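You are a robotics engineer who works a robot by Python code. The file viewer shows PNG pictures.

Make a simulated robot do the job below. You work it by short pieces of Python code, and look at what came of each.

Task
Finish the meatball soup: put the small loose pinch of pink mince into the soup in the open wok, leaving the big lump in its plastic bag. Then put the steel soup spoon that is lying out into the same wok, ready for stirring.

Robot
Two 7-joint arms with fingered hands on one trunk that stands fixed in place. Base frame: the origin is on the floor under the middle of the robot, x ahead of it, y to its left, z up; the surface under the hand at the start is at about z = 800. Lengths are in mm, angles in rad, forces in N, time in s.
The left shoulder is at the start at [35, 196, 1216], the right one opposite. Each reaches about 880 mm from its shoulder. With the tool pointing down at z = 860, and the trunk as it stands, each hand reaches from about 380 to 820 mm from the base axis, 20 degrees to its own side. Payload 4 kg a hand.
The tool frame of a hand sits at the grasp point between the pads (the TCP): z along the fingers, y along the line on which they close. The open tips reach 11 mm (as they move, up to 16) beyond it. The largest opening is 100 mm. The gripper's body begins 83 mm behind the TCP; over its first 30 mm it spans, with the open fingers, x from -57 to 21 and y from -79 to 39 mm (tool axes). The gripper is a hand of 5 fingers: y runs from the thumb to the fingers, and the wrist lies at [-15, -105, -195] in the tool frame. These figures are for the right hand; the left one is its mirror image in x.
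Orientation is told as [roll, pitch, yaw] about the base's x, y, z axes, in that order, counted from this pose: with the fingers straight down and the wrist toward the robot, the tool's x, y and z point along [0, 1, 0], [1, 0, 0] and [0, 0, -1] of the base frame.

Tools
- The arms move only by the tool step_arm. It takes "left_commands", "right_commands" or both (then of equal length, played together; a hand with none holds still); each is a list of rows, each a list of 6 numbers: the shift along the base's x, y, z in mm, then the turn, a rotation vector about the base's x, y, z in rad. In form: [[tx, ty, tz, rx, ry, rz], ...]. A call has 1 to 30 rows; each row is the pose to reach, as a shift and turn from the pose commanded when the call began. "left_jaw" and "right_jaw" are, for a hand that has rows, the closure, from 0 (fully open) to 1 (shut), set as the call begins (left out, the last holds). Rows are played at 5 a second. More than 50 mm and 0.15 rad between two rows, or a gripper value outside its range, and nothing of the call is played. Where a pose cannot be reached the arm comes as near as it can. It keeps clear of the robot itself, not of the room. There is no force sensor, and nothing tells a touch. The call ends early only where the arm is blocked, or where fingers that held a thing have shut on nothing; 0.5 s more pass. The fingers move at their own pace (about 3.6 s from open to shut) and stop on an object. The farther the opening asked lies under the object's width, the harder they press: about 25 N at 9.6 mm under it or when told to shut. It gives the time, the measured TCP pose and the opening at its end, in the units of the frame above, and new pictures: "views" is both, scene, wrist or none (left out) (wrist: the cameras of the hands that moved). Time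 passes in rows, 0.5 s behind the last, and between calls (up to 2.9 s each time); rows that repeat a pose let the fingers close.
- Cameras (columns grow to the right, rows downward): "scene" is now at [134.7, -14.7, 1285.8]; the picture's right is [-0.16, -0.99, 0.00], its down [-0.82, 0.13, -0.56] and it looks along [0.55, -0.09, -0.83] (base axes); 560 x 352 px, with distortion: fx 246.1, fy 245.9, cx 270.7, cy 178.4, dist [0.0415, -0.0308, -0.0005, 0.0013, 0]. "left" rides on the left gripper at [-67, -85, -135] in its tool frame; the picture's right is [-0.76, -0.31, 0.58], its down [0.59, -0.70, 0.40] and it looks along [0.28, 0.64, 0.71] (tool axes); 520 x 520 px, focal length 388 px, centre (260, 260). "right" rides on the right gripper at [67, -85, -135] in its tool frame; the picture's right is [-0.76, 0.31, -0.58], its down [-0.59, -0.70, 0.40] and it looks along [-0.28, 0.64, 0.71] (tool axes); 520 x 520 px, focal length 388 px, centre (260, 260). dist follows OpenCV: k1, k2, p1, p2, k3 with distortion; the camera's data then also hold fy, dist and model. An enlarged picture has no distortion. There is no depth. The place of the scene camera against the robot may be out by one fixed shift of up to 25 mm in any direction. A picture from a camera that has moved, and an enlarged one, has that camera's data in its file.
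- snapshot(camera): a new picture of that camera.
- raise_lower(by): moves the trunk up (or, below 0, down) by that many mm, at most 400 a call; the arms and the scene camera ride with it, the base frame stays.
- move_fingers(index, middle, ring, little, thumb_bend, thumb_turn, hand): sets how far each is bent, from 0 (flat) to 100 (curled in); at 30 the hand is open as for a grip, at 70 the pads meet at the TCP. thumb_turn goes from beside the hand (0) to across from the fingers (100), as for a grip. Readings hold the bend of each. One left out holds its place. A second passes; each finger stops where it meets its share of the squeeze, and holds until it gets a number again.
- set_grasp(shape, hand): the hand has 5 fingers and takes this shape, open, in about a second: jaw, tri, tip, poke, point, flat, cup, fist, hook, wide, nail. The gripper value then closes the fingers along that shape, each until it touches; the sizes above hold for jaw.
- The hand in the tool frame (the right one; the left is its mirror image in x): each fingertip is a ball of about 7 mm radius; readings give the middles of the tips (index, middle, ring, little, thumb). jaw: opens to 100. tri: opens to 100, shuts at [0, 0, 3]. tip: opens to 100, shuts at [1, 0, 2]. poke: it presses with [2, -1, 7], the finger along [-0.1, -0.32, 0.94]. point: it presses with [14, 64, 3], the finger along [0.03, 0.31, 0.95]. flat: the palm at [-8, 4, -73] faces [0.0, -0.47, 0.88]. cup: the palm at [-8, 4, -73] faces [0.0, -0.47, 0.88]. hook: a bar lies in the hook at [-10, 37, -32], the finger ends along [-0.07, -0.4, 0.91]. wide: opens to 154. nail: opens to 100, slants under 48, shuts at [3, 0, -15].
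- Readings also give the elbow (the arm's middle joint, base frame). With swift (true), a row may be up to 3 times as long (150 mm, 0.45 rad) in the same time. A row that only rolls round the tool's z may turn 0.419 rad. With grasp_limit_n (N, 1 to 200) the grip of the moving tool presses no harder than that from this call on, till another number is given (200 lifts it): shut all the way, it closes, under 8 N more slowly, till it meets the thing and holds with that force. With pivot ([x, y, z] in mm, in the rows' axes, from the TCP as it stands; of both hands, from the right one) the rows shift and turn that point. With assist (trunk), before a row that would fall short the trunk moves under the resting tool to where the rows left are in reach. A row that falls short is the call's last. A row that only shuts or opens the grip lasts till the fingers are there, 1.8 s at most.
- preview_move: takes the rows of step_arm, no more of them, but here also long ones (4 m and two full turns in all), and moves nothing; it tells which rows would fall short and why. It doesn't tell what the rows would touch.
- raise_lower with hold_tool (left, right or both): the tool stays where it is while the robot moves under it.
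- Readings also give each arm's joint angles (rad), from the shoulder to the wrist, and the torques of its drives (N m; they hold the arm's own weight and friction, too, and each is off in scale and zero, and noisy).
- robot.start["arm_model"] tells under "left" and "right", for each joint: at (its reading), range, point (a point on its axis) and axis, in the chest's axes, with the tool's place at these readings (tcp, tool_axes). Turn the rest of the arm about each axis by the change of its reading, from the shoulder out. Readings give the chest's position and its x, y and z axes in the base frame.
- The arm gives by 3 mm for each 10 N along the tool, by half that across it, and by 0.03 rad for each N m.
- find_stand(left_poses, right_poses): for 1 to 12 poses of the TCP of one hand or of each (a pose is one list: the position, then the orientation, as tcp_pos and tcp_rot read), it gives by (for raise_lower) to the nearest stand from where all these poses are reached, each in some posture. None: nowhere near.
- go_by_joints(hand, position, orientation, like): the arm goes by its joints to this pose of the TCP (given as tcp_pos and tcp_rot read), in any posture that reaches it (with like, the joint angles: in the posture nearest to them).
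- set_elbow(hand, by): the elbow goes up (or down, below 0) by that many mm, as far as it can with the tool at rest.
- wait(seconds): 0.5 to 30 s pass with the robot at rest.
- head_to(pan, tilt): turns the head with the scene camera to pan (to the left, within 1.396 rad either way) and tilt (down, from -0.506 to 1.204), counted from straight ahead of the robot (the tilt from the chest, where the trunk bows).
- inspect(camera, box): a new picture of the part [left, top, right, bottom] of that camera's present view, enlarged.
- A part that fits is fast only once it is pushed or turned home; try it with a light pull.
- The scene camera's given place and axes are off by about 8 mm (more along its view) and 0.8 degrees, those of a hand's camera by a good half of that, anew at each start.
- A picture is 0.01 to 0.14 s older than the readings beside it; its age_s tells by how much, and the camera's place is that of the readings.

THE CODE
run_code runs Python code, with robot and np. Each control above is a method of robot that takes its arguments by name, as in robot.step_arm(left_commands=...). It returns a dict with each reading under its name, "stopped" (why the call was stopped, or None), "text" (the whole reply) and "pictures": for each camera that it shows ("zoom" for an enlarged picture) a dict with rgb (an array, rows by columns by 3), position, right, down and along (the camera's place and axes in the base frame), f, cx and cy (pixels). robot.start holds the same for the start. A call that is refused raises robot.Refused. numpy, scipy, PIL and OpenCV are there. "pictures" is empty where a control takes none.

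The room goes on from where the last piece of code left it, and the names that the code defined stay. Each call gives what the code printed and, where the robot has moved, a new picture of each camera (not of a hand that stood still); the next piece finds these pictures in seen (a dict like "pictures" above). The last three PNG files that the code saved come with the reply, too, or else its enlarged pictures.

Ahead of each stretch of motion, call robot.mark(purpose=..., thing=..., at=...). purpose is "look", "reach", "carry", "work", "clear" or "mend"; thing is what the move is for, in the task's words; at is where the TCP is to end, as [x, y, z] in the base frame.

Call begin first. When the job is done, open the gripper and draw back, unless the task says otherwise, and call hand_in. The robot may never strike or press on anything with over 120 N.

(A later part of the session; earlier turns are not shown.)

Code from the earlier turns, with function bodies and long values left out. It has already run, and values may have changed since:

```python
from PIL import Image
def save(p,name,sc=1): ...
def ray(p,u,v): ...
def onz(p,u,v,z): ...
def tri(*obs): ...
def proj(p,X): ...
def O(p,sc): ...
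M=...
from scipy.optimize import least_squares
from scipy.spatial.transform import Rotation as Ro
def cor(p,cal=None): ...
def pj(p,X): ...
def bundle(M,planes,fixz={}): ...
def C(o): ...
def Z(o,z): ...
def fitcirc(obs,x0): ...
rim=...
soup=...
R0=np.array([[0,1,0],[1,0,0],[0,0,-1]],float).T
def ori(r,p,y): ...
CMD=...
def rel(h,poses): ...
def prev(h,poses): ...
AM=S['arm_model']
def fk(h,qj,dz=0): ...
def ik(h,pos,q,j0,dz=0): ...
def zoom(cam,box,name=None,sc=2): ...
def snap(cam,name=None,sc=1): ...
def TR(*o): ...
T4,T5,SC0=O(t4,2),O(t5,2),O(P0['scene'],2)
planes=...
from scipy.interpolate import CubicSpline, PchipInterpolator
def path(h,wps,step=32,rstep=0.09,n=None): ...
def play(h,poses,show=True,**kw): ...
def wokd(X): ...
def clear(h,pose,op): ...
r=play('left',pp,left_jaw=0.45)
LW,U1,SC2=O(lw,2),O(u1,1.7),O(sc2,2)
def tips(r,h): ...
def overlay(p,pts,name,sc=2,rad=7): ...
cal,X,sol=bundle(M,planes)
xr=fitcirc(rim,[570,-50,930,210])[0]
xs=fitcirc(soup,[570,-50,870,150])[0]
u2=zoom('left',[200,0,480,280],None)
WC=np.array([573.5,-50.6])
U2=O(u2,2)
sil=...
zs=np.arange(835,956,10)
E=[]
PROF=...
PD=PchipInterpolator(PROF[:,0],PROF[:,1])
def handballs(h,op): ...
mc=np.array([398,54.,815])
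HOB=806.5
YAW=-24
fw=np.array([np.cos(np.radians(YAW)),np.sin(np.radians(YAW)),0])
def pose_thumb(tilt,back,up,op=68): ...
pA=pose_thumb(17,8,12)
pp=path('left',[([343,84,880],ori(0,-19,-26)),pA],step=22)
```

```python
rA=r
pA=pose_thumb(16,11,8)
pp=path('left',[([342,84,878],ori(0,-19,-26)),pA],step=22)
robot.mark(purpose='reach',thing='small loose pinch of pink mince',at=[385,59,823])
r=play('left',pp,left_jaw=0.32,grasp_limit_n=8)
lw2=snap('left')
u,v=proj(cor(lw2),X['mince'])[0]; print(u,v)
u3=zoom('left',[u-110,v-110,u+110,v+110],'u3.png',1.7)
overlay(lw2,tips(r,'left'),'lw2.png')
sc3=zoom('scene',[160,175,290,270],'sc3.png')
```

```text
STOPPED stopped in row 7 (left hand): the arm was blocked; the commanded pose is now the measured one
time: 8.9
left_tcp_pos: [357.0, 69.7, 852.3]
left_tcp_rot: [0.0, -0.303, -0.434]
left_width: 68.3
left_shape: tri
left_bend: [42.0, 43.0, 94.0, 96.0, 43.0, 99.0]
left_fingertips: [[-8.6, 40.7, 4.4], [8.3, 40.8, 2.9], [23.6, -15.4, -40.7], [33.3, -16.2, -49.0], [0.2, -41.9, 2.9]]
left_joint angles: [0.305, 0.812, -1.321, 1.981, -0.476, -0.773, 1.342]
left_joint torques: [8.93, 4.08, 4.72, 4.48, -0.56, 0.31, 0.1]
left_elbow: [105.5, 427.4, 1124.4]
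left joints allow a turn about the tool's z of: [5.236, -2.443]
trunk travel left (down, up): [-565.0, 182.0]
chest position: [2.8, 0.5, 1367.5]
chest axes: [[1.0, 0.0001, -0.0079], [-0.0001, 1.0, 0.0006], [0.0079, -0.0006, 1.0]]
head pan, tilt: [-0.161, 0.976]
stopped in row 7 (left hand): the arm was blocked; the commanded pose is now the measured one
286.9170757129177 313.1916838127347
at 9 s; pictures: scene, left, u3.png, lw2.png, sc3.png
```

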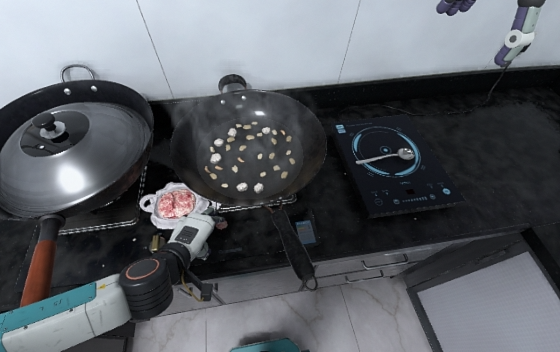

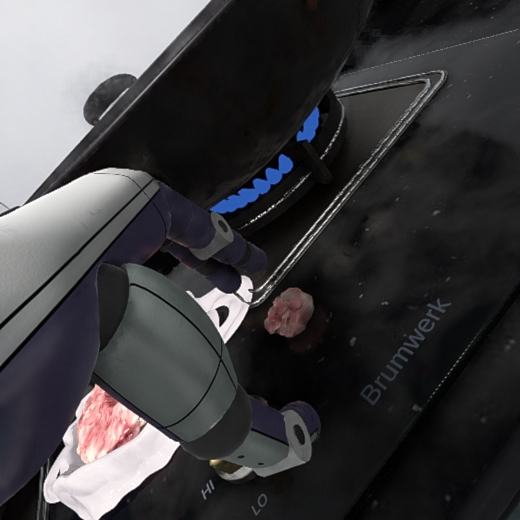

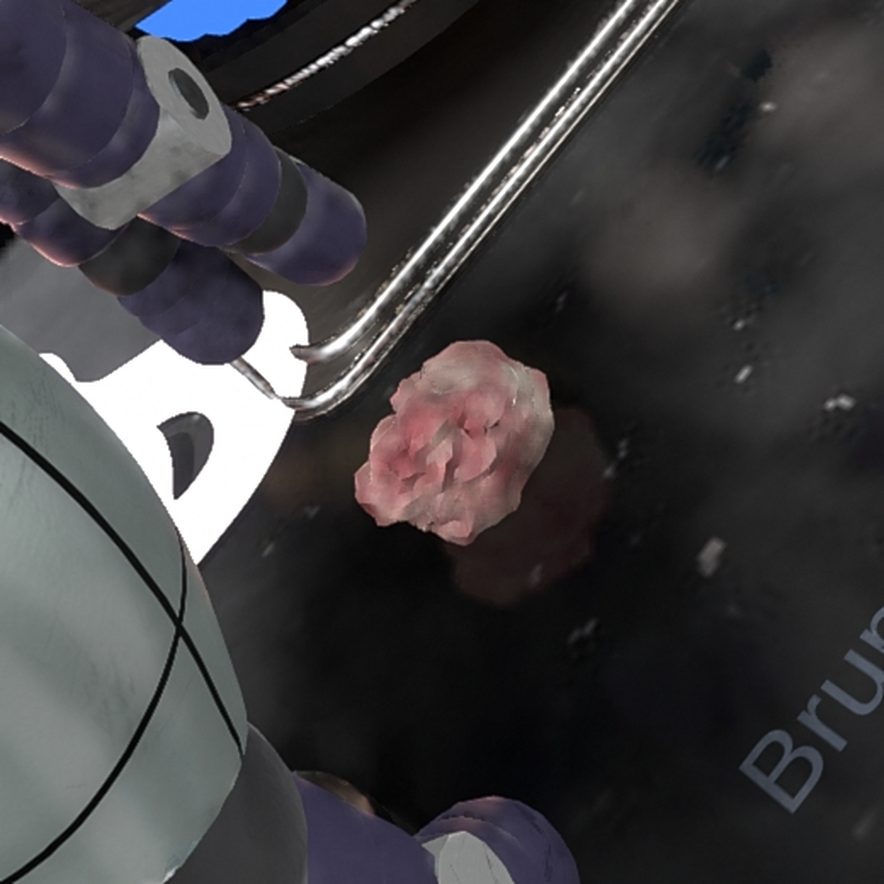

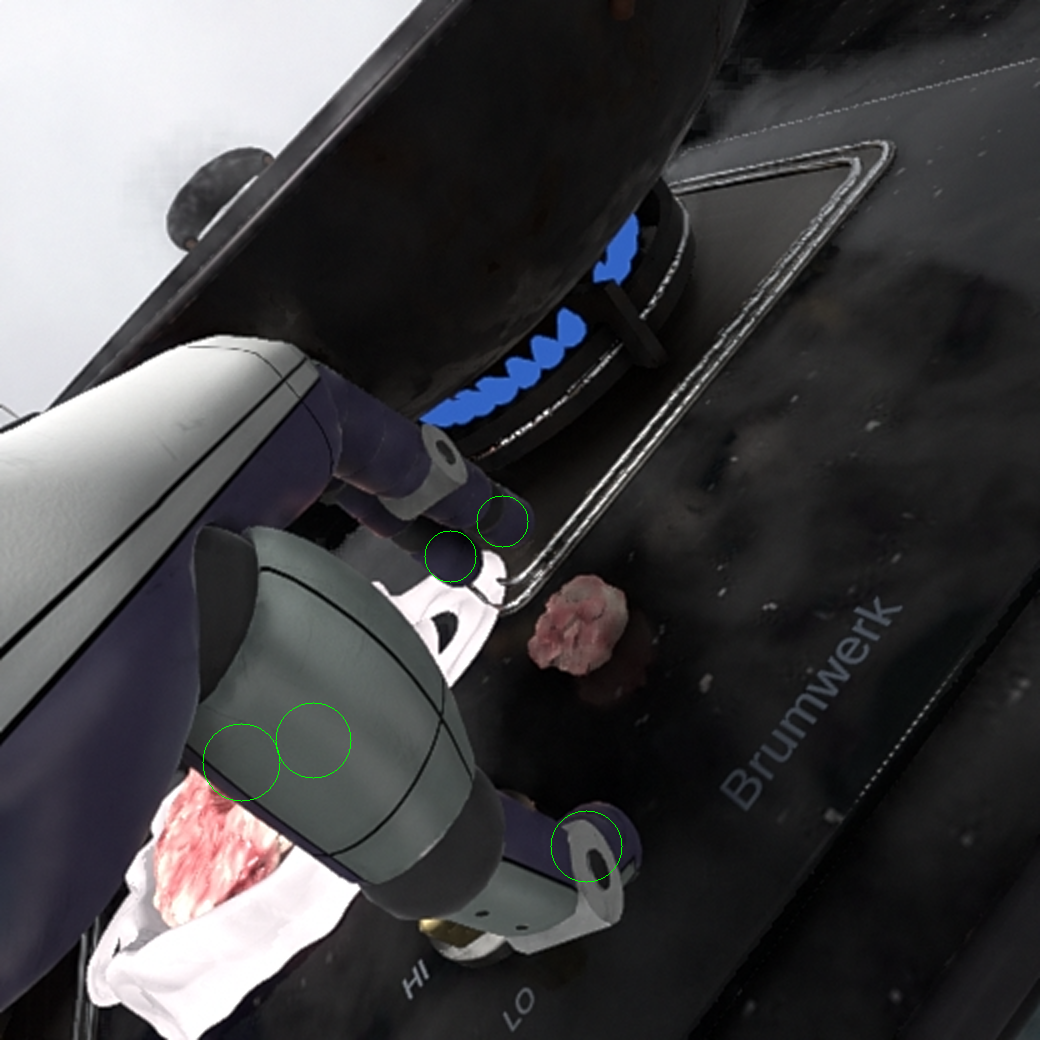

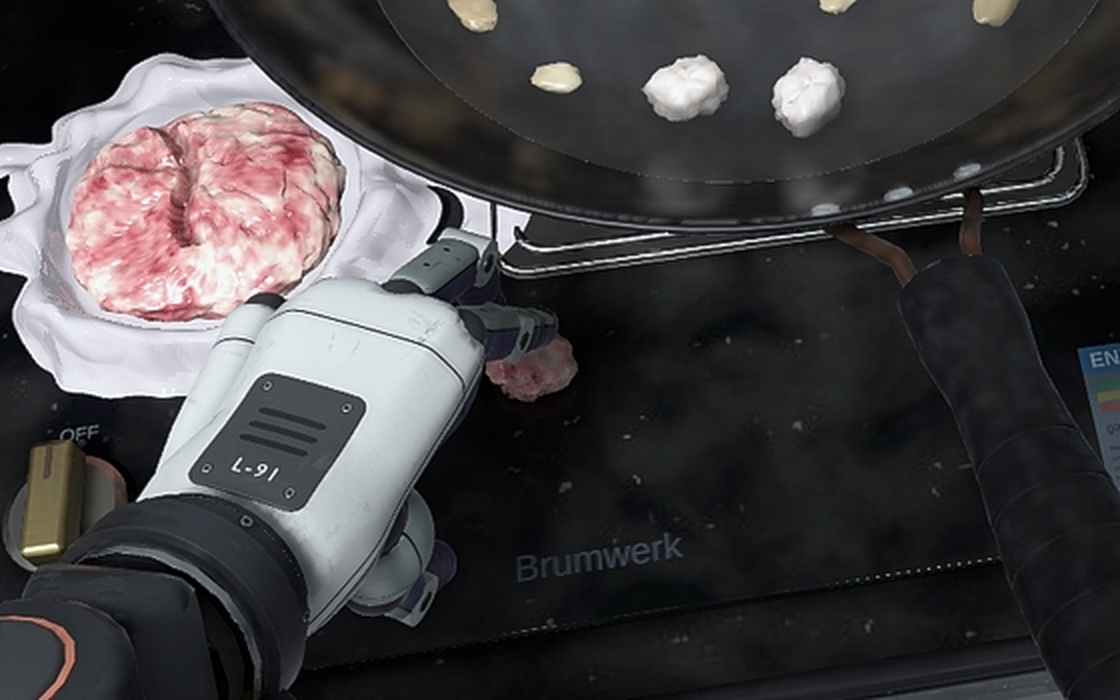

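```python
CMD['left']=[np.array(r['left_tcp_pos'],float),Ro.from_euler('xyz',r['left_tcp_rot'])]
t6=zoom('scene',[0,60,200,340],'t6.png')
t7=zoom('scene',[0,60,165,240],'t7.png')
t8=zoom('scene',[0,200,200,352],'t8.png')
CH=np.array(r['chest position']); CA=np.array(r['chest axes']).T
print(fk('left',np.array(r['left_joint angles'])))
print(fk('left',np.array(rA['left_joint angles']))[2])
```

```text
(array([356.37,  72.24, 852.21]), array([[ 0.42,  0.87,  0.27],
       [ 0.91, -0.4 , -0.13],
       [-0.  ,  0.3 , -0.95]]), array([[  22.29,  125.8 , 1367.72],
       [  22.29,  196.8 , 1367.76],
       [  43.04,  271.57, 1300.14],
       [ 104.87,  425.74, 1123.88],
       [ 148.84,  346.58, 1069.08],
       [ 218.95,  152.63, 1007.03],
       [ 259.45,  133.84,  975.  ]]))
[[  22.29  125.8  1367.72]
 [  22.29  196.8  1367.76]
 [  37.31  285.1  1317.05]
 [  86.85  476.01 1176.5 ]
 [ 127.43  392.03 1126.47]
 [ 186.69  191.6  1074.52]
 [ 227.29  170.01 1044.45]]
at 9 s; pictures: t6.png, t7.png, t8.png
```

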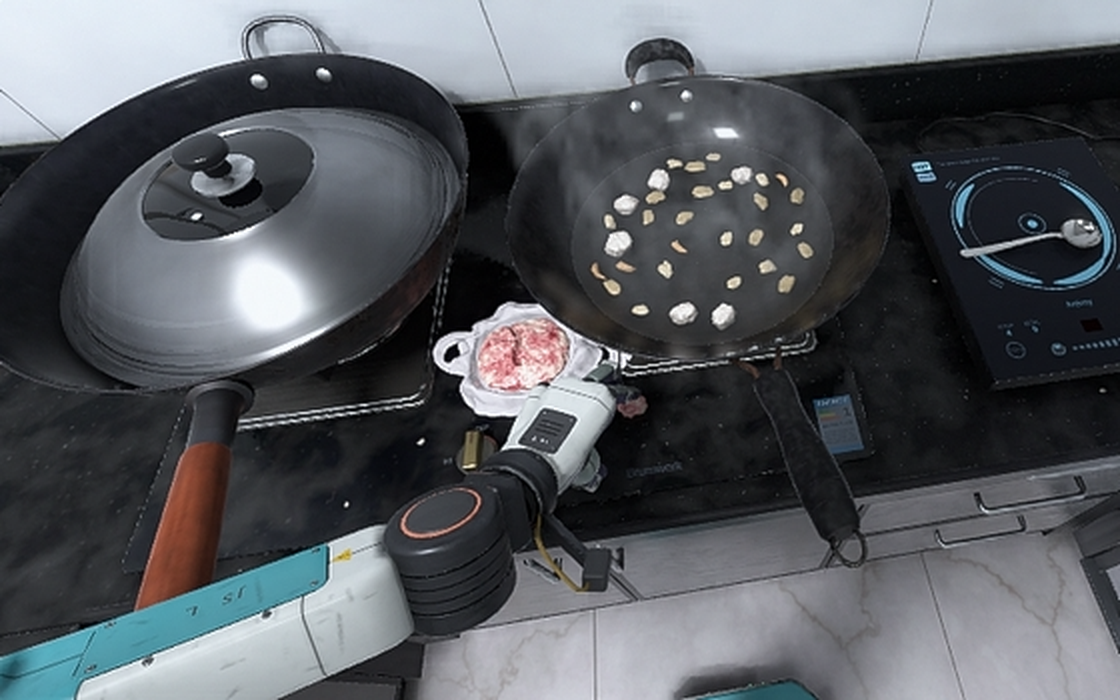

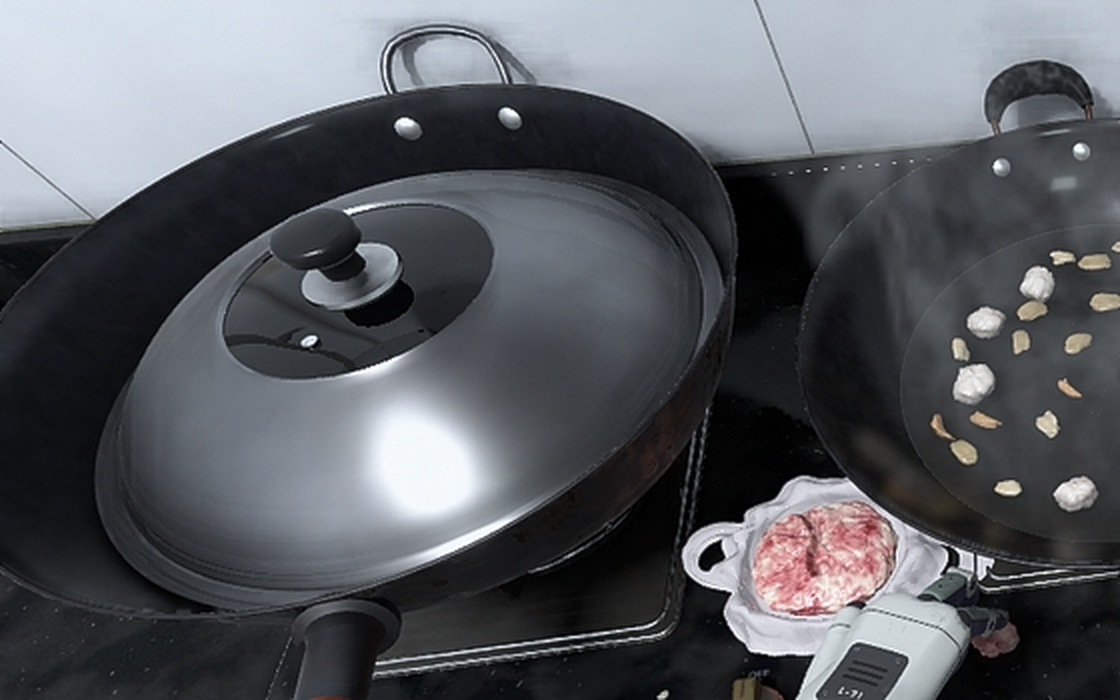

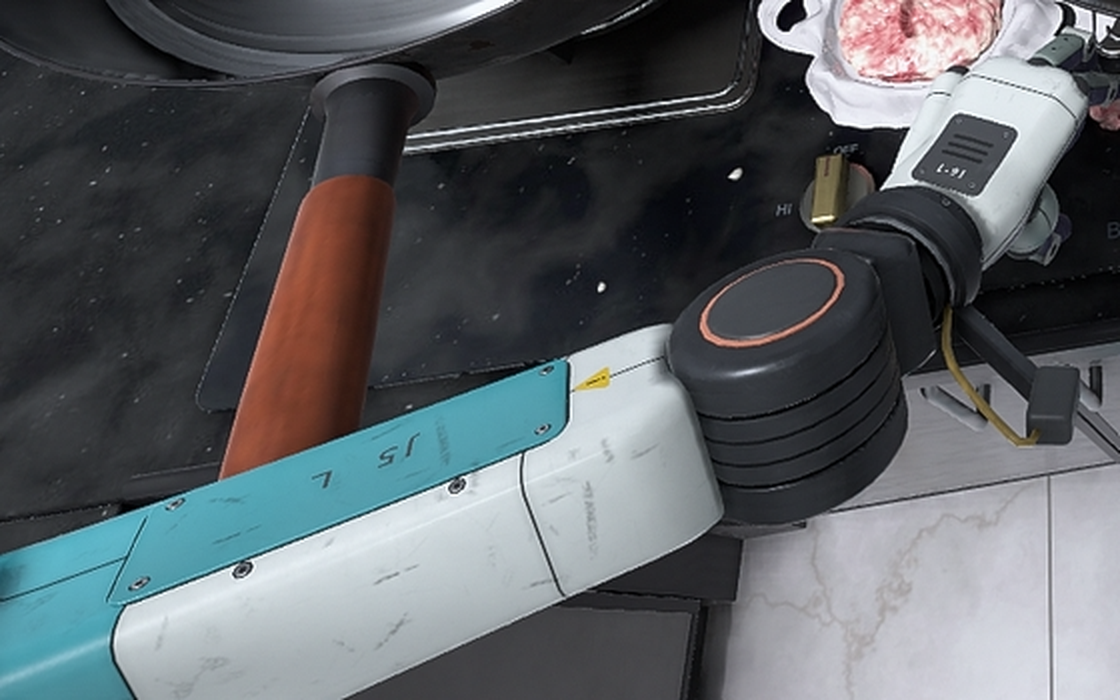

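```python
T7,T8=O(t7,2),O(t8,2)
print('knob',Z(T4(308,245),1050),Z(T7(315,238),1050),'root',Z(T4(325,632),972),Z(T7(345,620),972),'riv',Z(T4(412,135),974),Z(T7(407,128),974))
for z in (980,1000,1020): print(z,Z(T8(352,190),z),Z(T8(292,440),z))
HA,HB=np.array([388,368,972.]),np.array([208,330,1005.])
def segd(a,b,c,d):
    t=np.linspace(0,1,60)[:,None]; return np.linalg.norm((a+t*(b-a))[:,None]-(c+t*(d-c))[None],axis=2).min()
def fore(j,dz=0):
    P=fk('left',j,dz)[2]; u=(P[5]-P[4])/np.linalg.norm(P[5]-P[4])
    return round(segd(P[4]-u*90,P[5],HA,HB)),P[3].round(),P[5].round()
jn=np.array(r['left_joint angles']); print('now',fore(jn))
def swivel(P):
    a=P[5]-P[1]; a/=np.linalg.norm(a); e=P[3]-P[1]; e-=a*(e@a)
    l=np.array([0,1.,0]); l-=a*(l@a); l/=np.linalg.norm(l); return np.degrees(np.arctan2(e@np.cross(a,l),e@l))
print('swivel now',swivel(fk('left',jn)[2]),swivel(fk('left',np.array(rA['left_joint angles']))[2]))
def iks(pos,q,sw,j0,dz=0):
    Rt=q.as_matrix()@R0; rg=np.array(AM['left']['range'])
    def f(j):
        p,R,P=fk('left',j,dz); return np.r_[p-pos,300*Ro.from_matrix(R@Rt.T).as_rotvec(),swivel(P)-sw,0.01*(j-j0)]
    s=least_squares(f,j0,bounds=(rg[:,0],rg[:,1]),max_nfev=80); return s.x,np.linalg.norm(s.fun[:7])
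for YAW in (-24,-10,0):
    fw=np.array([np.cos(np.radians(YAW)),np.sin(np.radians(YAW)),0]); p=pose_thumb(6,0,0.5)
    print('yaw',YAW,clear('left',p,68))
    for dz in (0,90):
        for sw in (-60,-45,-30,-15,0,15,30,50):
            j,e=iks(*p,sw,jn,dz); print(' ',dz,sw,fore(j,dz),j,round(e,1))
```

```text
knob [ 591.55  398.21 1050.  ] [ 598.94  398.66 1050.  ] root [382.05 376.38 972.  ] [387.83 370.01 972.  ] riv [799.95 446.13 974.  ] [812.21 454.78 974.  ]
980 [333.78 355.88 980.  ] [233.94 345.48 980.  ]
1000 [ 324.02  339.14 1000.  ] [ 228.52  329.2  1000.  ]
1020 [ 314.25  322.4  1020.  ] [ 223.1   312.91 1020.  ]
now (72, array([ 105.,  426., 1124.]), array([ 219.,  153., 1007.]))
swivel now -9.85076653018097 -7.512503335393964
yaw -24 (np.float64(5.6), array([ -9.,  29., -77.]))
  0 -60 (144, array([   0.,  277., 1033.]), array([ 278.,  124., 1006.])) [-0.14  0.28 -0.48  1.84  0.08 -0.83  0.14] 0.0
  0 -45 (108, array([  36.,  327., 1049.]), array([ 278.,  124., 1006.])) [-0.02  0.44 -0.69  1.84  0.03 -0.82  0.43] 0.0
  0 -30 (73, array([  81.,  365., 1073.]), array([ 278.,  124., 1006.])) [ 0.15  0.58 -0.94  1.84 -0.02 -0.82  0.73] 0.0
  0 -15 (57, array([ 131.,  389., 1104.]), array([ 278.,  124., 1006.])) [ 0.36  0.68 -1.24  1.84 -0.07 -0.83  1.02] 0.0
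  0 0 (78, array([ 184.,  397., 1139.]), array([ 278.,  124., 1006.])) [ 0.62  0.71 -1.57  1.84 -0.12 -0.85  1.31] 0.0
  0 15 (110, array([ 234.,  389., 1176.]), array([ 278.,  124., 1006.])) [ 0.88  0.68 -1.9   1.84 -0.15 -0.88  1.59] 0.0
  0 30 (142, array([ 280.,  365., 1213.]), array([ 278.,  124., 1006.])) [ 1.1   0.58 -2.2   1.84 -0.17 -0.91  1.86] 0.0
  0 50 (181, array([ 328.,  312., 1258.]), array([ 278.,  124., 1006.])) [ 1.31  0.39 -2.53  1.84 -0.18 -0.96  2.21] 0.0
  90 -60 (156, array([  12.,  258., 1119.]), array([ 278.,  124., 1006.])) [-0.1   0.22 -0.5   1.5   0.06 -0.55  0.12] 0.0
  90 -45 (131, array([  43.,  300., 1130.]), array([ 278.,  124., 1006.])) [ 0.    0.36 -0.72  1.5  -0.05 -0.55  0.47] 0.0
  90 -30 (110, array([  82.,  332., 1146.]), array([ 278.,  124., 1006.])) [ 0.14  0.48 -0.98  1.5  -0.16 -0.57  0.82] 0.0
  90 -15 (104, array([ 126.,  352., 1168.]), array([ 278.,  124., 1006.])) [ 0.32  0.55 -1.27  1.5  -0.25 -0.61  1.14] 0.0
  90 0 (115, array([ 172.,  359., 1193.]), array([ 278.,  124., 1006.])) [ 0.52  0.58 -1.57  1.5  -0.3  -0.66  1.44] 0.0
  90 15 (137, array([ 217.,  352., 1220.]), array([ 278.,  124., 1006.])) [ 0.72  0.55 -1.88  1.5  -0.33 -0.72  1.72] 0.0
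  90 30 (160, array([ 258.,  332., 1246.]), array([ 278.,  124., 1006.])) [ 0.9   0.48 -2.16  1.5  -0.33 -0.78  1.98] 0.0
  90 50 (189, array([ 302.,  287., 1278.]), array([ 278.,  124., 1006.])) [ 1.08  0.32 -2.5   1.5  -0.31 -0.86  2.3 ] 0.0
yaw -10 (np.float64(4.1), array([ -9.,  29., -77.]))
  0 -60 (171, array([  -6.,  259., 1030.]), array([ 264.,   93., 1006.])) [-0.15  0.23 -0.53  1.84 -0.22 -0.9   0.5 ] 0.0
  0 -45 (131, array([  33.,  308., 1042.]), array([ 264.,   93., 1006.])) [-0.03  0.39 -0.73  1.84 -0.23 -0.95  0.76] 0.0
  0 -30 (89, array([  80.,  346., 1062.]), array([ 264.,   93., 1006.])) [ 0.14  0.52 -0.98  1.84 -0.23 -1.    1.02] 0.0
  0 -15 (60, array([ 132.,  370., 1090.]), array([ 264.,   93., 1006.])) [ 0.35  0.61 -1.26  1.84 -0.2  -1.05  1.26] 0.0
  0 0 (74, array([ 185.,  378., 1124.]), array([ 264.,   93., 1006.])) [ 0.6   0.64 -1.57  1.84 -0.17 -1.09  1.5 ] 0.0
  0 15 (110, array([ 237.,  370., 1161.]), array([ 264.,   93., 1006.])) [ 0.84  0.61 -1.88  1.84 -0.13 -1.12  1.74] 0.0
  0 30 (149, array([ 282.,  346., 1198.]), array([ 264.,   93., 1006.])) [ 1.05  0.52 -2.17  1.84 -0.08 -1.15  1.98] 0.0
  0 50 (196, array([ 329.,  293., 1245.]), array([ 264.,   93., 1006.])) [ 1.27  0.34 -2.48  1.84 -0.01 -1.16  2.29] 0.0
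  90 -60 (182, array([   5.,  241., 1116.]), array([ 264.,   93., 1006.])) [-0.12  0.17 -0.53  1.51 -0.32 -0.63  0.6 ] 0.0
  90 -45 (153, array([  38.,  282., 1124.]), array([ 264.,   93., 1006.])) [-0.01  0.31 -0.76  1.51 -0.36 -0.7   0.89] 0.0
  90 -30 (126, array([  78.,  314., 1139.]), array([ 264.,   93., 1006.])) [ 0.13  0.42 -1.    1.51 -0.37 -0.76  1.15] 0.0
  90 -15 (113, array([ 123.,  334., 1158.]), array([ 264.,   93., 1006.])) [ 0.3   0.49 -1.28  1.51 -0.36 -0.83  1.39] 0.0
  90 0 (120, array([ 170.,  341., 1182.]), array([ 264.,   93., 1006.])) [ 0.5   0.52 -1.57  1.51 -0.32 -0.89  1.62] 0.0
  90 15 (143, array([ 216.,  334., 1208.]), array([ 264.,   93., 1006.])) [ 0.69  0.49 -1.86  1.51 -0.27 -0.95  1.84] 0.0
  90 30 (171, array([ 257.,  314., 1234.]), array([ 264.,   93., 1006.])) [ 0.87  0.42 -2.14  1.51 -0.21 -0.99  2.06] 0.0
  90 50 (206, array([ 300.,  270., 1268.]), array([ 264.,   93., 1006.])) [ 1.05  0.27 -2.46  1.51 -0.12 -1.03  2.35] 0.0
yaw 0 (np.float64(3.4), array([ -9.,  29., -77.]))
  0 -60 (188, array([  -6.,  244., 1028.]), array([ 259.,   69., 1006.])) [-0.15  0.18 -0.56  1.83 -0.4  -0.99  0.73] 0.0
  0 -45 (145, array([  34.,  292., 1037.]), array([ 259.,   69., 1006.])) [-0.02  0.34 -0.77  1.83 -0.37 -1.07  0.96] 0.0
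  0 -30 (98, array([  82.,  329., 1055.]), array([ 259.,   69., 1006.])) [ 0.15  0.47 -1.    1.83 -0.32 -1.15  1.18] 0.0
  0 -15 (62, array([ 135.,  352., 1081.]), array([ 259.,   69., 1006.])) [ 0.35  0.55 -1.28  1.83 -0.26 -1.21  1.41] 0.0
  0 0 (71, array([ 189.,  360., 1114.]), array([ 259.,   69., 1006.])) [ 0.59  0.58 -1.57  1.83 -0.18 -1.25  1.63] 0.0
  0 15 (111, array([ 240.,  352., 1150.]), array([ 259.,   69., 1006.])) [ 0.82  0.55 -1.87  1.83 -0.1  -1.28  1.85] 0.0
  0 30 (154, array([ 285.,  329., 1188.]), array([ 259.,   69., 1006.])) [ 1.03  0.47 -2.14  1.83 -0.01 -1.29  2.07] 0.0
  0 50 (209, array([ 330.,  277., 1236.]), array([ 259.,   69., 1006.])) [ 1.24  0.29 -2.44  1.83  0.11 -1.28  2.37] 0.0
  90 -60 (199, array([   5.,  226., 1115.]), array([ 259.,   69., 1006.])) [-0.12  0.13 -0.56  1.49 -0.52 -0.73  0.88] 0.0
  90 -45 (167, array([  38.,  267., 1121.]), array([ 259.,   69., 1006.])) [-0.01  0.27 -0.78  1.49 -0.5  -0.82  1.11] 0.0
  90 -30 (137, array([  79.,  298., 1133.]), array([ 259.,   69., 1006.])) [ 0.13  0.37 -1.02  1.49 -0.45 -0.91  1.32] 0.0
  90 -15 (120, array([ 124.,  317., 1152.]), array([ 259.,   69., 1006.])) [ 0.3   0.44 -1.29  1.49 -0.39 -0.98  1.53] 0.0
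  90 0 (124, array([ 171.,  324., 1174.]), array([ 259.,   69., 1006.])) [ 0.49  0.47 -1.57  1.49 -0.31 -1.05  1.73] 0.0
  90 15 (148, array([ 216.,  317., 1200.]), array([ 259.,   69., 1006.])) [ 0.68  0.44 -1.85  1.49 -0.22 -1.09  1.93] 0.0
  90 30 (179, array([ 257.,  298., 1227.]), array([ 259.,   69., 1006.])) [ 0.85  0.37 -2.12  1.49 -0.12 -1.13  2.13] 0.0
  90 50 (219, array([ 299.,  254., 1261.]), array([ 259.,   69., 1006.])) [ 1.03  0.22 -2.44  1.49  0.01 -1.14  2.4 ] 0.0
at 9 s; pictures: none, as the robot has not moved
```

```python
rB=r
robot.mark(purpose='mend',thing="forearm clear of the lidded wok's handle",at=[357,70,852])
r=robot.raise_lower(by=105,hold_tool='both'); print(r['text'])
CH=np.array(r['chest position']); CA=np.array(r['chest axes']).T
for h in ('left','right'): CMD[h]=[np.array(r[h+'_tcp_pos'],float),Ro.from_euler('xyz',r[h+'_tcp_rot'])]
jn=np.array(r['left_joint angles']); print('now',fore(jn),swivel(fk('left',jn)[2]))
sc=snap('scene'); u,v=proj(cor(sc),r['left_tcp_pos'])[0]
sc4=zoom('scene',[u-55,v-35,u+55,v+45],'sc4.png')
t9=zoom('scene',[0,80,200,352],'t9.png')
lw3=zoom('left',[180,180,480,520],'lw3.png')
```

```text
time: 11.1
left_tcp_pos: [358.4, 70.4, 852.0]
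left_tcp_rot: [-0.002, -0.303, -0.433]
left_width: 68.3
left_shape: tri
left_bend: [42.0, 43.0, 94.0, 96.0, 43.0, 99.0]
left_fingertips: [[-8.6, 40.7, 4.4], [8.3, 40.8, 2.9], [23.6, -15.4, -40.7], [33.3, -16.2, -49.0], [0.2, -41.9, 2.9]]
left_joint angles: [0.202, 0.639, -1.272, 1.578, -0.78, -0.559, 1.576]
left_joint torques: [7.53, 4.08, 3.18, 5.85, -0.41, 0.0, 0.07]
left_elbow: [87.6, 380.4, 1188.9]
right_tcp_pos: [378.3, -313.1, 1300.7]
right_tcp_rot: [0.0, 0.002, 0.0]
right_width: 100.0
right_shape: jaw
right_bend: [30.0, 30.0, 30.0, 30.0, 30.0, 98.0]
right_fingertips: [[6.6, 54.9, -0.2], [-10.4, 57.4, 3.8], [-27.9, 57.3, -0.1], [-42.3, 52.5, -21.2], [0.4, -57.6, 2.5]]
right_joint angles: [1.189, 1.618, -1.105, 2.438, 1.15, -1.187, 0.913]
right_joint torques: [7.42, 5.93, 6.74, -0.95, -0.56, 0.35, 0.06]
right_elbow: [35.8, -541.1, 1480.3]
trunk travel left (down, up): [-670.0, 77.0]
chest position: [2.1, 0.7, 1472.1]
chest axes: [[1.0, 0.0, -0.0016], [0.0, 1.0, 0.0001], [0.0016, -0.0001, 1.0]]
head pan, tilt: [-0.161, 0.976]
now (109, array([  89.,  378., 1187.]), array([ 221.,  152., 1007.])) -13.733750736584598
at 11 s; pictures: scene, sc4.png, t9.png, lw3.png
```

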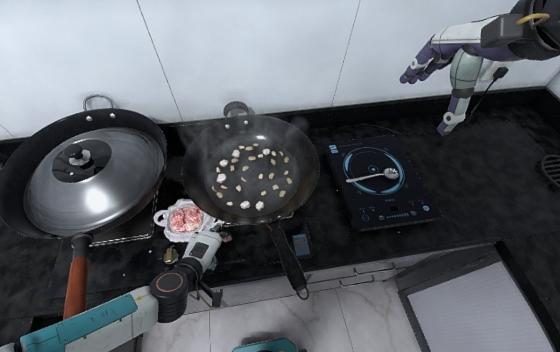

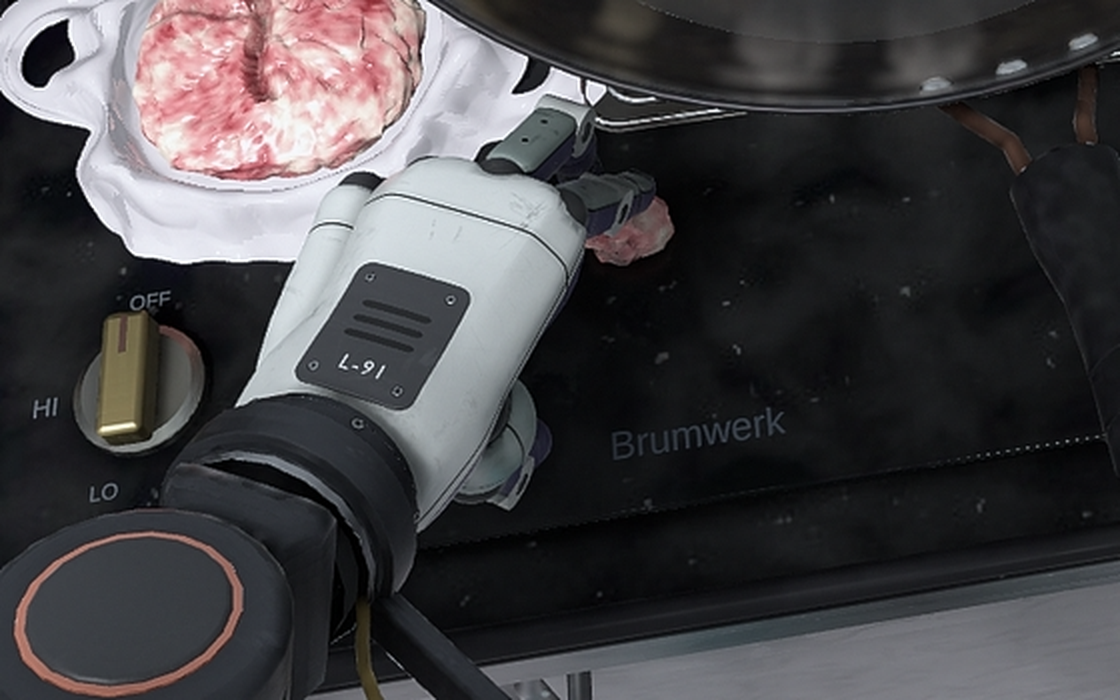

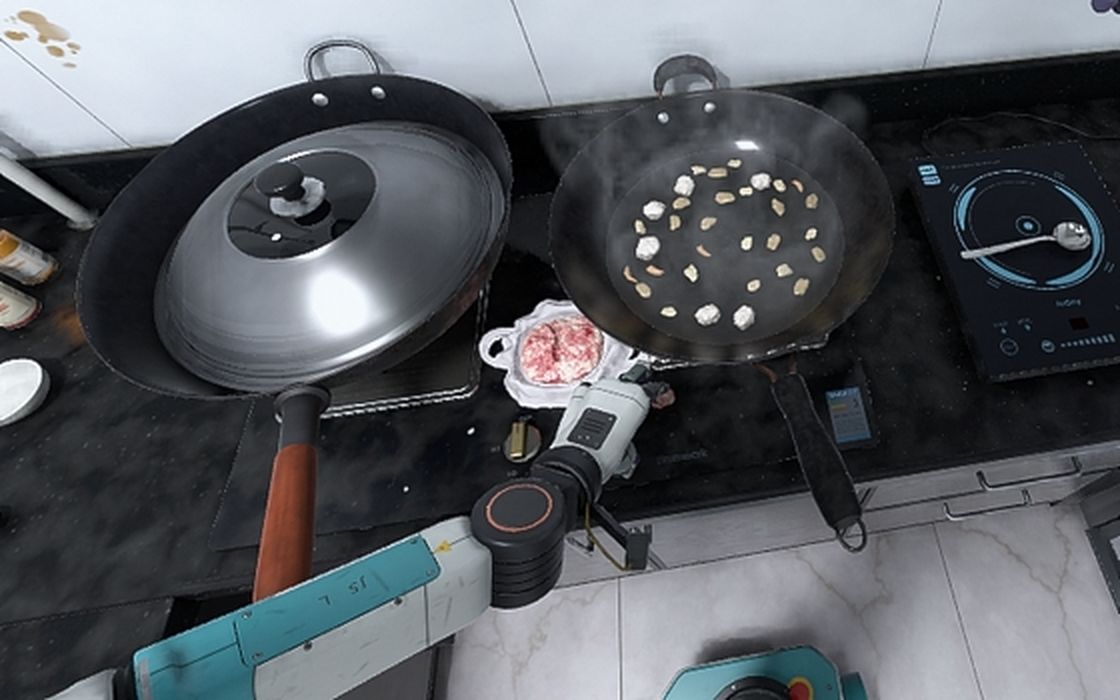

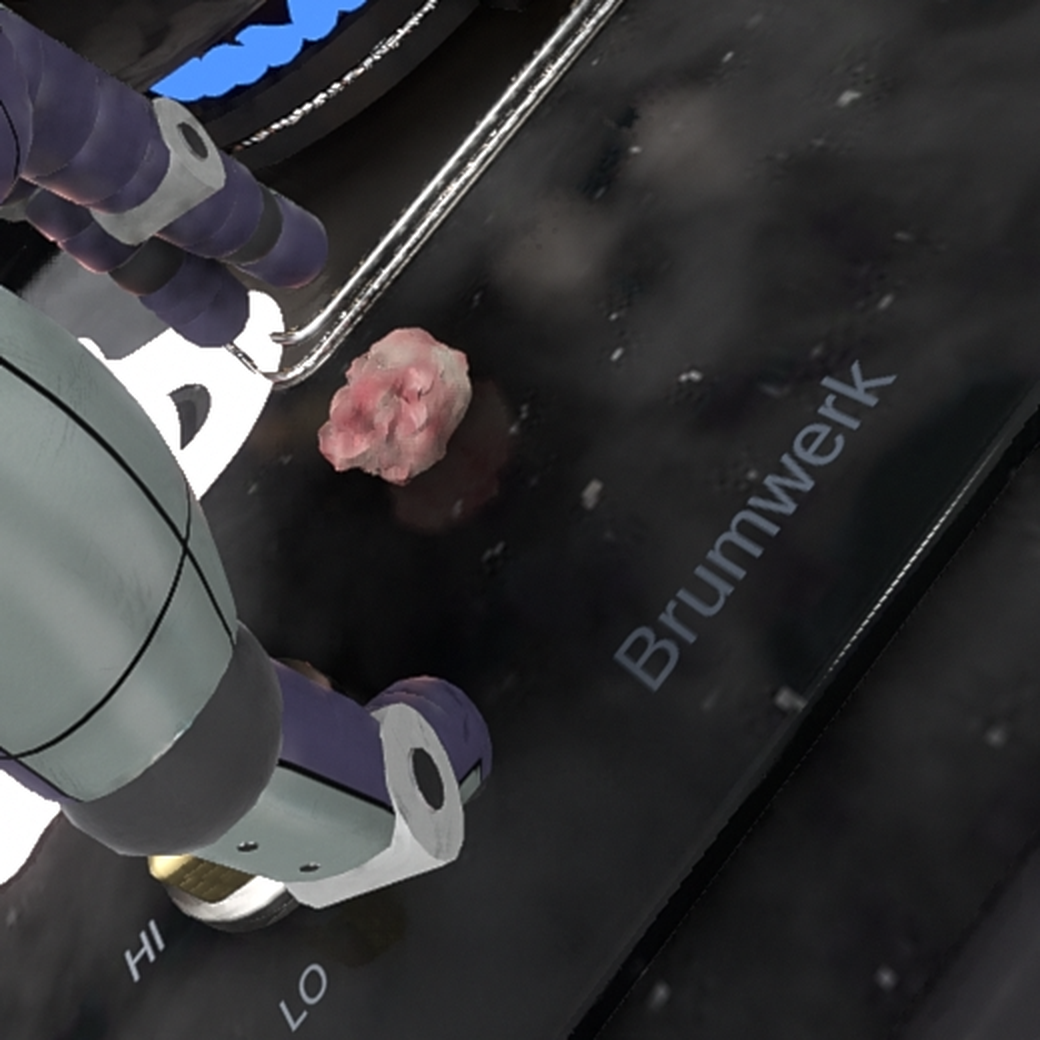

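```python
LW3,SC3,SC4,T6,T9,LW2=O(lw3,2),O(sc3,2),O(sc4,2),O(t6,2),O(t9,2),O(lw2,2)
for k,o in {'LO':LW3(304,996),'HI':LW3(145,950),'Br':LW3(655,691),'k':LW3(896,376),'sp1':LW3(592,494),'mince':LW3(396,405)}.items(): M[k].append(o)
M['Br'].append(SC4(613,460)); M['k'].append(SC4(785,431)); M['sp1'].append(SC4(661,358))
cal,X,sol=bundle(M,planes); CAL=cal
print({k:(v*[1,1,1,1e3,1e3,1e3]) for k,v in cal.items()},sol.cost,len(sol.fun))
for k in ('rivL','A','dot','crumb1','LO','sp1','mince'): print(k,X[k],TR(*M[k])[1])
print(fitcirc(rim,[570,-50,930,210])[0])
print('collar',TR(T6(210,445),T9(296,446)),'rivet',TR(T6(258,81),T9(320,99)))
def intool(o,rr,h='left'):
    p=cor(o[0]); R=Ro.from_euler('xyz',rr[h+'_tcp_rot']).as_matrix()@R0; q=dict(p)
    q['position']=R.T@(p['position']-rr[h+'_tcp_pos'])
    for a in ('right','down','along'): q[a]=R.T@p[a]
    return (q,o[1],o[2])
for n,(a,b,c) in {'scr1':((206,381),(268,385),(370,276)),'scr2':((267,400),(346,408),(450,299)),'scr3':((149,446),(207,468),(313,365)),'scr4':((208,470),(290,492),(397,391)),'ringscr':((166,492),(246,520),(358,423)),'midscr':((358,286),(447,251),(545,121))}.items():
    print(n,*tri(intool(SC2(*a),rA),intool(SC3(*b),rB),intool(SC4(*c),r)))
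print('idx pip',*tri(intool(SC4(622,214),r),intool(SC3(523,340),rB),intool(LW3(192,140),r)))
print('seam',*tri(intool(SC4(569,274),r),intool(SC3(467,386),rB),intool(LW2(288,381),rB)))
print('thumb',*tri(intool(SC4(521,488),r),intool(SC3(426,603),rB),intool(LW3(428,778),r)))
for uv in [(0,432),(100,385),(180,343),(220,335),(270,338),(305,355),(350,380),(430,425)]:
    o,d=ray(*intool(LW2(*uv),rB)); print(uv,[(o+d*(x-o[0])/d[0]).round().tolist() for x in (-10,0,10,20)])
for uv in [(400,165),(440,157),(485,145),(520,175),(570,190),(550,97),(590,105),(360,172)]:
    o,d=ray(*intool(SC4(*uv),r)); print(uv,[(o+d*(z-o[2])/d[2]).round().tolist() for z in (-40,-70,-80)])
```

```text
{'scene': array([15.05,  5.1 , -6.2 ,  0.19,  9.89, -6.88]), 'right': array([-0.68, -0.5 , -1.99, -0.32,  1.26,  1.75]), 'left': array([ 1.41, -1.69, -6.91, -3.36,  2.83, -2.11])} 24.05926428346208 279
rivL [754.9   12.61 931.54] [0.2, 0.3, 0.2, 0.5, 0.1]
A [694.14 -26.78 884.01] [0.3, 0.3, 0.1, 0.5]
dot [ 553.16 -471.92  849.87] [0.2, 0.2, 0.3]
crumb1 [ 517.06 -342.28  799.87] [0.2, 0.1, 0.1]
LO [335.2  129.55 807.5 ] [0.2, 0.0, 0.2, 0.1]
sp1 [351.16  44.59 807.48] [0.3, 0.2, 0.7, 0.3, 0.3]
mince [396.27  52.73 815.35] [0.3, 0.3, 0.5, 0.2]
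[572.04 -51.24 952.81 207.07]
collar (array([343.35, 369.34, 965.7 ]), [1.8, 1.8]) rivet (array([793.94, 441.63, 987.19]), [0.5, 0.5])
scr1 [  26.04   -2.07 -108.25] [0.4, 0.7, 0.7]
scr2 [  5.46  -2.39 -98.42] [0.5, 1.0, 1.0]
scr3 [  27.12  -27.12 -124.71] [0.3, 0.7, 0.7]
scr4 [   2.13  -27.24 -125.81] [0.3, 0.8, 0.6]
ringscr [   4.38  -35.72 -141.66] [0.5, 0.9, 0.9]
midscr [  3.39  50.46 -68.43] [2.0, 0.6, 1.5]
idx pip [-18.25  32.54 -33.74] [0.5, 0.8, 0.4]
seam [-21.45  12.52 -82.84] [0.7, 1.0, 0.6]
thumb [ -9.75 -53.89 -18.03] [0.6, 0.7, 0.5]
(0, 432) [[-10.0, -13.0, -115.0], [0.0, -0.0, -111.0], [10.0, 13.0, -108.0], [20.0, 25.0, -104.0]]
(100, 385) [[-10.0, 5.0, -105.0], [0.0, 20.0, -99.0], [10.0, 36.0, -94.0], [20.0, 52.0, -88.0]]
(180, 343) [[-10.0, 27.0, -92.0], [0.0, 47.0, -85.0], [10.0, 66.0, -77.0], [20.0, 86.0, -69.0]]
(220, 335) [[-10.0, 38.0, -84.0], [0.0, 60.0, -75.0], [10.0, 81.0, -66.0], [20.0, 102.0, -57.0]]
(270, 338) [[-10.0, 50.0, -71.0], [0.0, 74.0, -60.0], [10.0, 97.0, -49.0], [20.0, 120.0, -38.0]]
(305, 355) [[-10.0, 54.0, -62.0], [0.0, 77.0, -49.0], [10.0, 101.0, -36.0], [20.0, 125.0, -23.0]]
(350, 380) [[-10.0, 57.0, -48.0], [0.0, 81.0, -33.0], [10.0, 106.0, -18.0], [20.0, 130.0, -3.0]]
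(430, 425) [[-10.0, 64.0, -18.0], [0.0, 90.0, 3.0], [10.0, 116.0, 23.0], [20.0, 141.0, 43.0]]
(400, 165) [[53.0, 28.0, -40.0], [42.0, 28.0, -70.0], [38.0, 28.0, -80.0]]
(440, 157) [[41.0, 34.0, -40.0], [31.0, 34.0, -70.0], [27.0, 34.0, -80.0]]
(485, 145) [[29.0, 41.0, -40.0], [19.0, 41.0, -70.0], [15.0, 40.0, -80.0]]
(520, 175) [[15.0, 35.0, -40.0], [5.0, 35.0, -70.0], [2.0, 35.0, -80.0]]
(570, 190) [[-2.0, 35.0, -40.0], [-11.0, 35.0, -70.0], [-14.0, 34.0, -80.0]]
(550, 97) [[13.0, 60.0, -40.0], [4.0, 59.0, -70.0], [1.0, 59.0, -80.0]]
(590, 105) [[0.0, 61.0, -40.0], [-9.0, 60.0, -70.0], [-11.0, 59.0, -80.0]]
(360, 172) [[65.0, 23.0, -40.0], [53.0, 23.0, -70.0], [49.0, 23.0, -80.0]]
at 11 s; pictures: none, as the robot has not moved
```

```python
WC=np.array([572.5,-51.])
def handballs(h,op):
    m=-1 if h=='left' else 1; t=op/2+7
    B=[(9,t,3.5,7.5),(-9,t,3.5,7.5),(10,18+op*.26,-34,10),(-9,32+op*0.25,-45,11),(10,25,-68,11),(-12,30,-73,11),(-30,24,-72,11),(-47,14,-72,10)]
    for x in (9,-9,-28,-46): B+=[(x,-9,-93,14),(x,-36,-115,16)]
    B+=[(-28,18,-36,10),(-42,12,-44,10),(0,-t,3,8),(0,-32-op*.3,-18,11),(0,-55,-80,20),(67,-85,-135,30),(-15,-105,-195,55)]
    B=np.array(B,float); B[:,0]*=m; return B
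mc=np.array([397,53.5,815.3]); HOB=807.3; YAW=-25
fw=np.array([np.cos(np.radians(YAW)),np.sin(np.radians(YAW)),0])
def pose_thumb(tilt,back,up):
    q=ori(0,-tilt,YAW); R=q.as_matrix()@R0
    th=mc-fw*(56+back); th[2]=HOB+8+up
    return th-R@[0,-41.9,2.9],q
pG=pose_thumb(4.5,0,0.4)
pp=path('left',[pose_thumb(15.5,15,7),pose_thumb(11.5,3,2),pG],step=10,rstep=0.045)
j=jn
for p in pp:
    f=p[0]+p[1].as_matrix()@R0@[0,41,3.5]-mc; j,e=iks(*p,-12,j)
    print(p[0],clear('left',p,68),round(f@fw,1),round(f[2],1),fore(j)[0])
robot.mark(purpose='reach',thing='small loose pinch of pink mince',at=pG[0].tolist())
if min(clear('left',p,68)[0] for p in pp)>4:
    r=play('left',pp)
    lw4=zoom('left',[130,150,400,500],'lw4.png')
    sc5=zoom('scene',[u-55,v-35,u+55,v+45],'sc5.png')
```

```text
[359.36  70.14 849.79] (np.float64(16.3), array([  9.,  49., -45.])) -1.0 43.3 107
[362.    69.28 844.77] (np.float64(16.7), array([  9.,  49., -45.])) 1.9 38.1 106
[366.9   67.42 838.02] (np.float64(16.2), array([  9.,  49., -45.])) 7.2 30.6 104
[374.41  64.12 832.25] (np.float64(13.0), array([  9.,  49., -45.])) 15.7 23.4 104
[380.49  61.2  828.12] (np.float64(10.7), array([  9.,  49., -45.])) 22.7 17.4 106
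[382.45  60.28 825.08] (np.float64(11.1), array([  9.,  49., -45.])) 25.0 12.5 109
[383.56  59.77 822.96] (np.float64(10.0), array([ 12.,  30., -73.])) 26.3 8.8 111
[383.87  59.62 822.1 ] (np.float64(9.2), array([ 12.,  30., -73.])) 26.7 6.9 113
[383.9   59.61 821.88] (np.float64(8.9), array([ 12.,  30., -73.])) 26.7 6.3 113
time: 13.3
left_tcp_pos: [382.1, 60.0, 823.3]
left_tcp_rot: [-0.001, -0.074, -0.437]
left_width: 68.7
left_shape: tri
left_bend: [42.0, 43.0, 94.0, 96.0, 43.0, 100.0]
left_fingertips: [[-8.6, 40.7, 4.4], [8.3, 40.8, 2.9], [23.6, -15.4, -40.7], [33.3, -16.2, -49.0], [0.2, -41.9, 2.9]]
left_joint angles: [0.443, 0.552, -1.459, 1.443, -0.243, -0.602, 1.293]
left_joint torques: [9.33, 1.86, 3.18, 3.93, -0.31, 0.27, 0.07]
left_elbow: [156.3, 348.7, 1197.1]
left joints allow a turn about the tool's z of: [5.411, -3.142]
trunk travel left (down, up): [-670.0, 77.0]
chest position: [1.8, 0.8, 1472.1]
chest axes: [[1.0, 0.0, -0.0014], [0.0, 1.0, 0.0], [0.0014, 0.0, 1.0]]
head pan, tilt: [-0.161, 0.976]
at 13 s; pictures: scene, left, lw4.png, sc5.png
```

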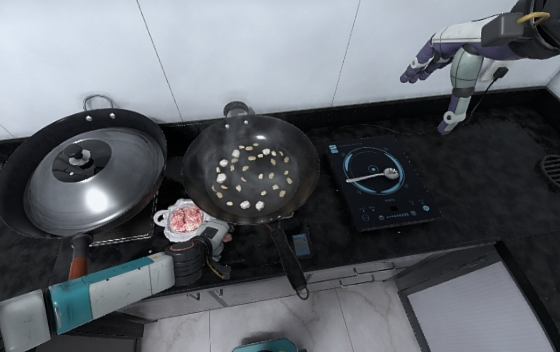

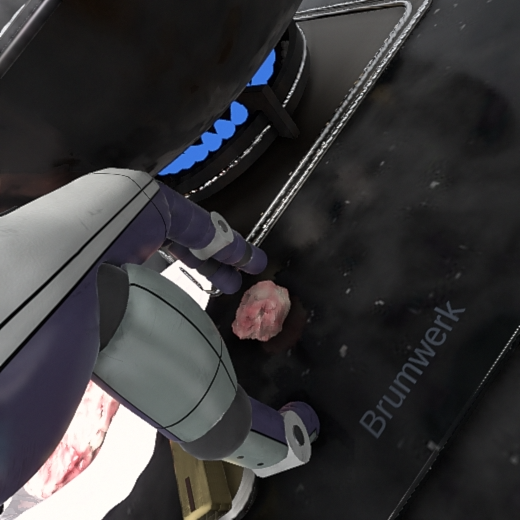

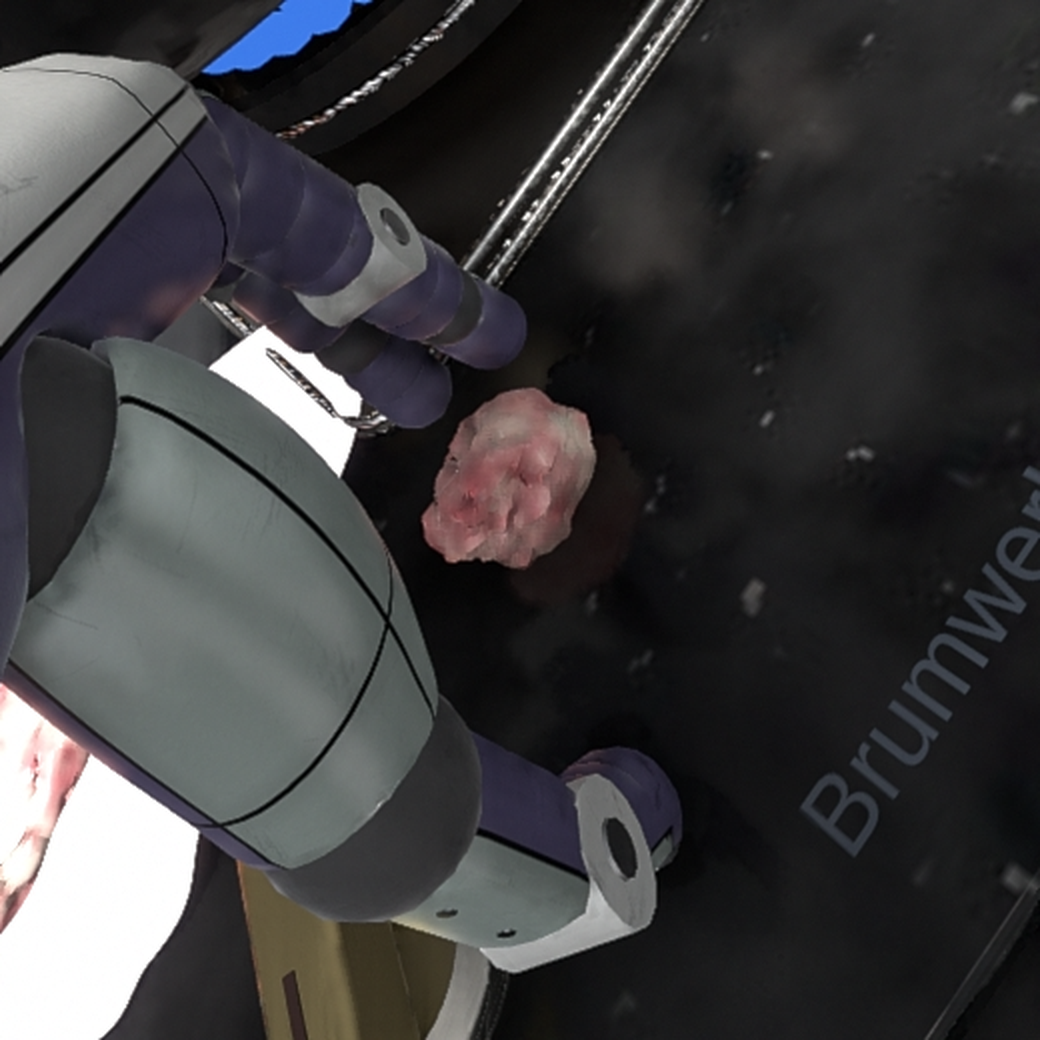

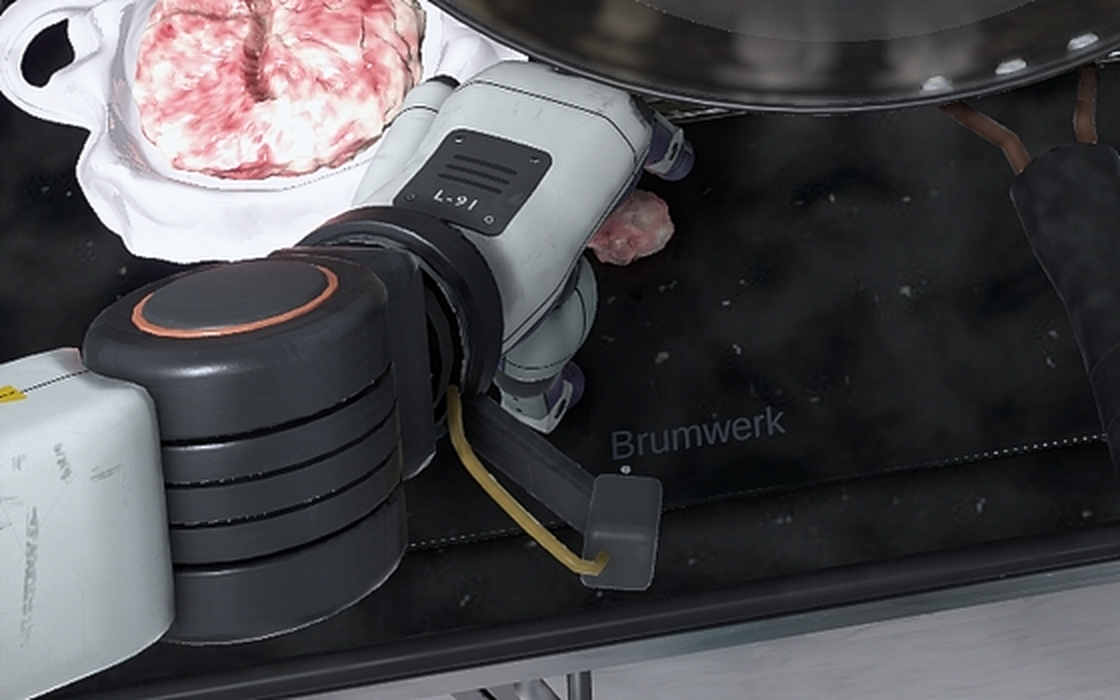

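```python
LW4=O(lw4,2)
def tool(x,rr,h): return (Ro.from_euler('xyz',rr[h+'_tcp_rot']).as_matrix()@R0).T@(x-rr[h+'_tcp_pos'])
print(tool(Z(LW4(510,480),815.3),r,'left'),TR(LW4(752,596),*M['sp1']),TR(LW4(854,858),*M['Br']))
pC=(pG[0]+[0,0,-2.3],ori(0,-3.8,YAW))
robot.mark(purpose='reach',thing='small loose pinch of pink mince',at=pC[0].tolist())
rows=[(pG[0]+[0,0,-2.3*t],ori(0,-4.5+0.7*t,YAW)) for t in (0.3,0.6,0.85,1,1,1,1)]
r=play('left',rows,left_jaw=1.0,grasp_limit_n=8)
lw5=zoom('left',[130,150,400,500],'lw5.png')
```

```text
[-1.67 15.72  9.19] (array([351.15,  44.37, 807.81]), [1.1, 0.2, 0.4, 0.7, 0.5, 0.4]) (array([319.92,  62.66, 807.26]), [1.3, 0.8, 0.2, 1.1, 0.2, 0.5])
time: 15.2
left_tcp_pos: [382.9, 59.5, 822.1]
left_tcp_rot: [-0.004, -0.06, -0.438]
left_width: 30.0
left_shape: tri
left_bend: [62.0, 62.0, 94.0, 96.0, 55.0, 100.0]
left_fingertips: [[-9.4, 16.0, 3.3], [10.1, 18.1, 4.4], [23.6, -15.4, -40.7], [33.3, -16.2, -49.0], [-0.7, -28.3, 3.1]]
left_joint angles: [0.454, 0.548, -1.468, 1.436, -0.215, -0.6, 1.281]
left_joint torques: [8.93, 2.15, 3.72, 3.17, -0.46, 0.23, 0.09]
left_elbow: [156.1, 350.5, 1194.5]
left joints allow a turn about the tool's z of: [5.411, -2.967]
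trunk travel left (down, up): [-670.0, 77.0]
chest position: [1.7, 0.7, 1472.1]
chest axes: [[1.0, 0.0, -0.0013], [0.0, 1.0, 0.0001], [0.0013, -0.0001, 1.0]]
head pan, tilt: [-0.161, 0.976]
at 16 s; pictures: scene, left, lw5.png
```

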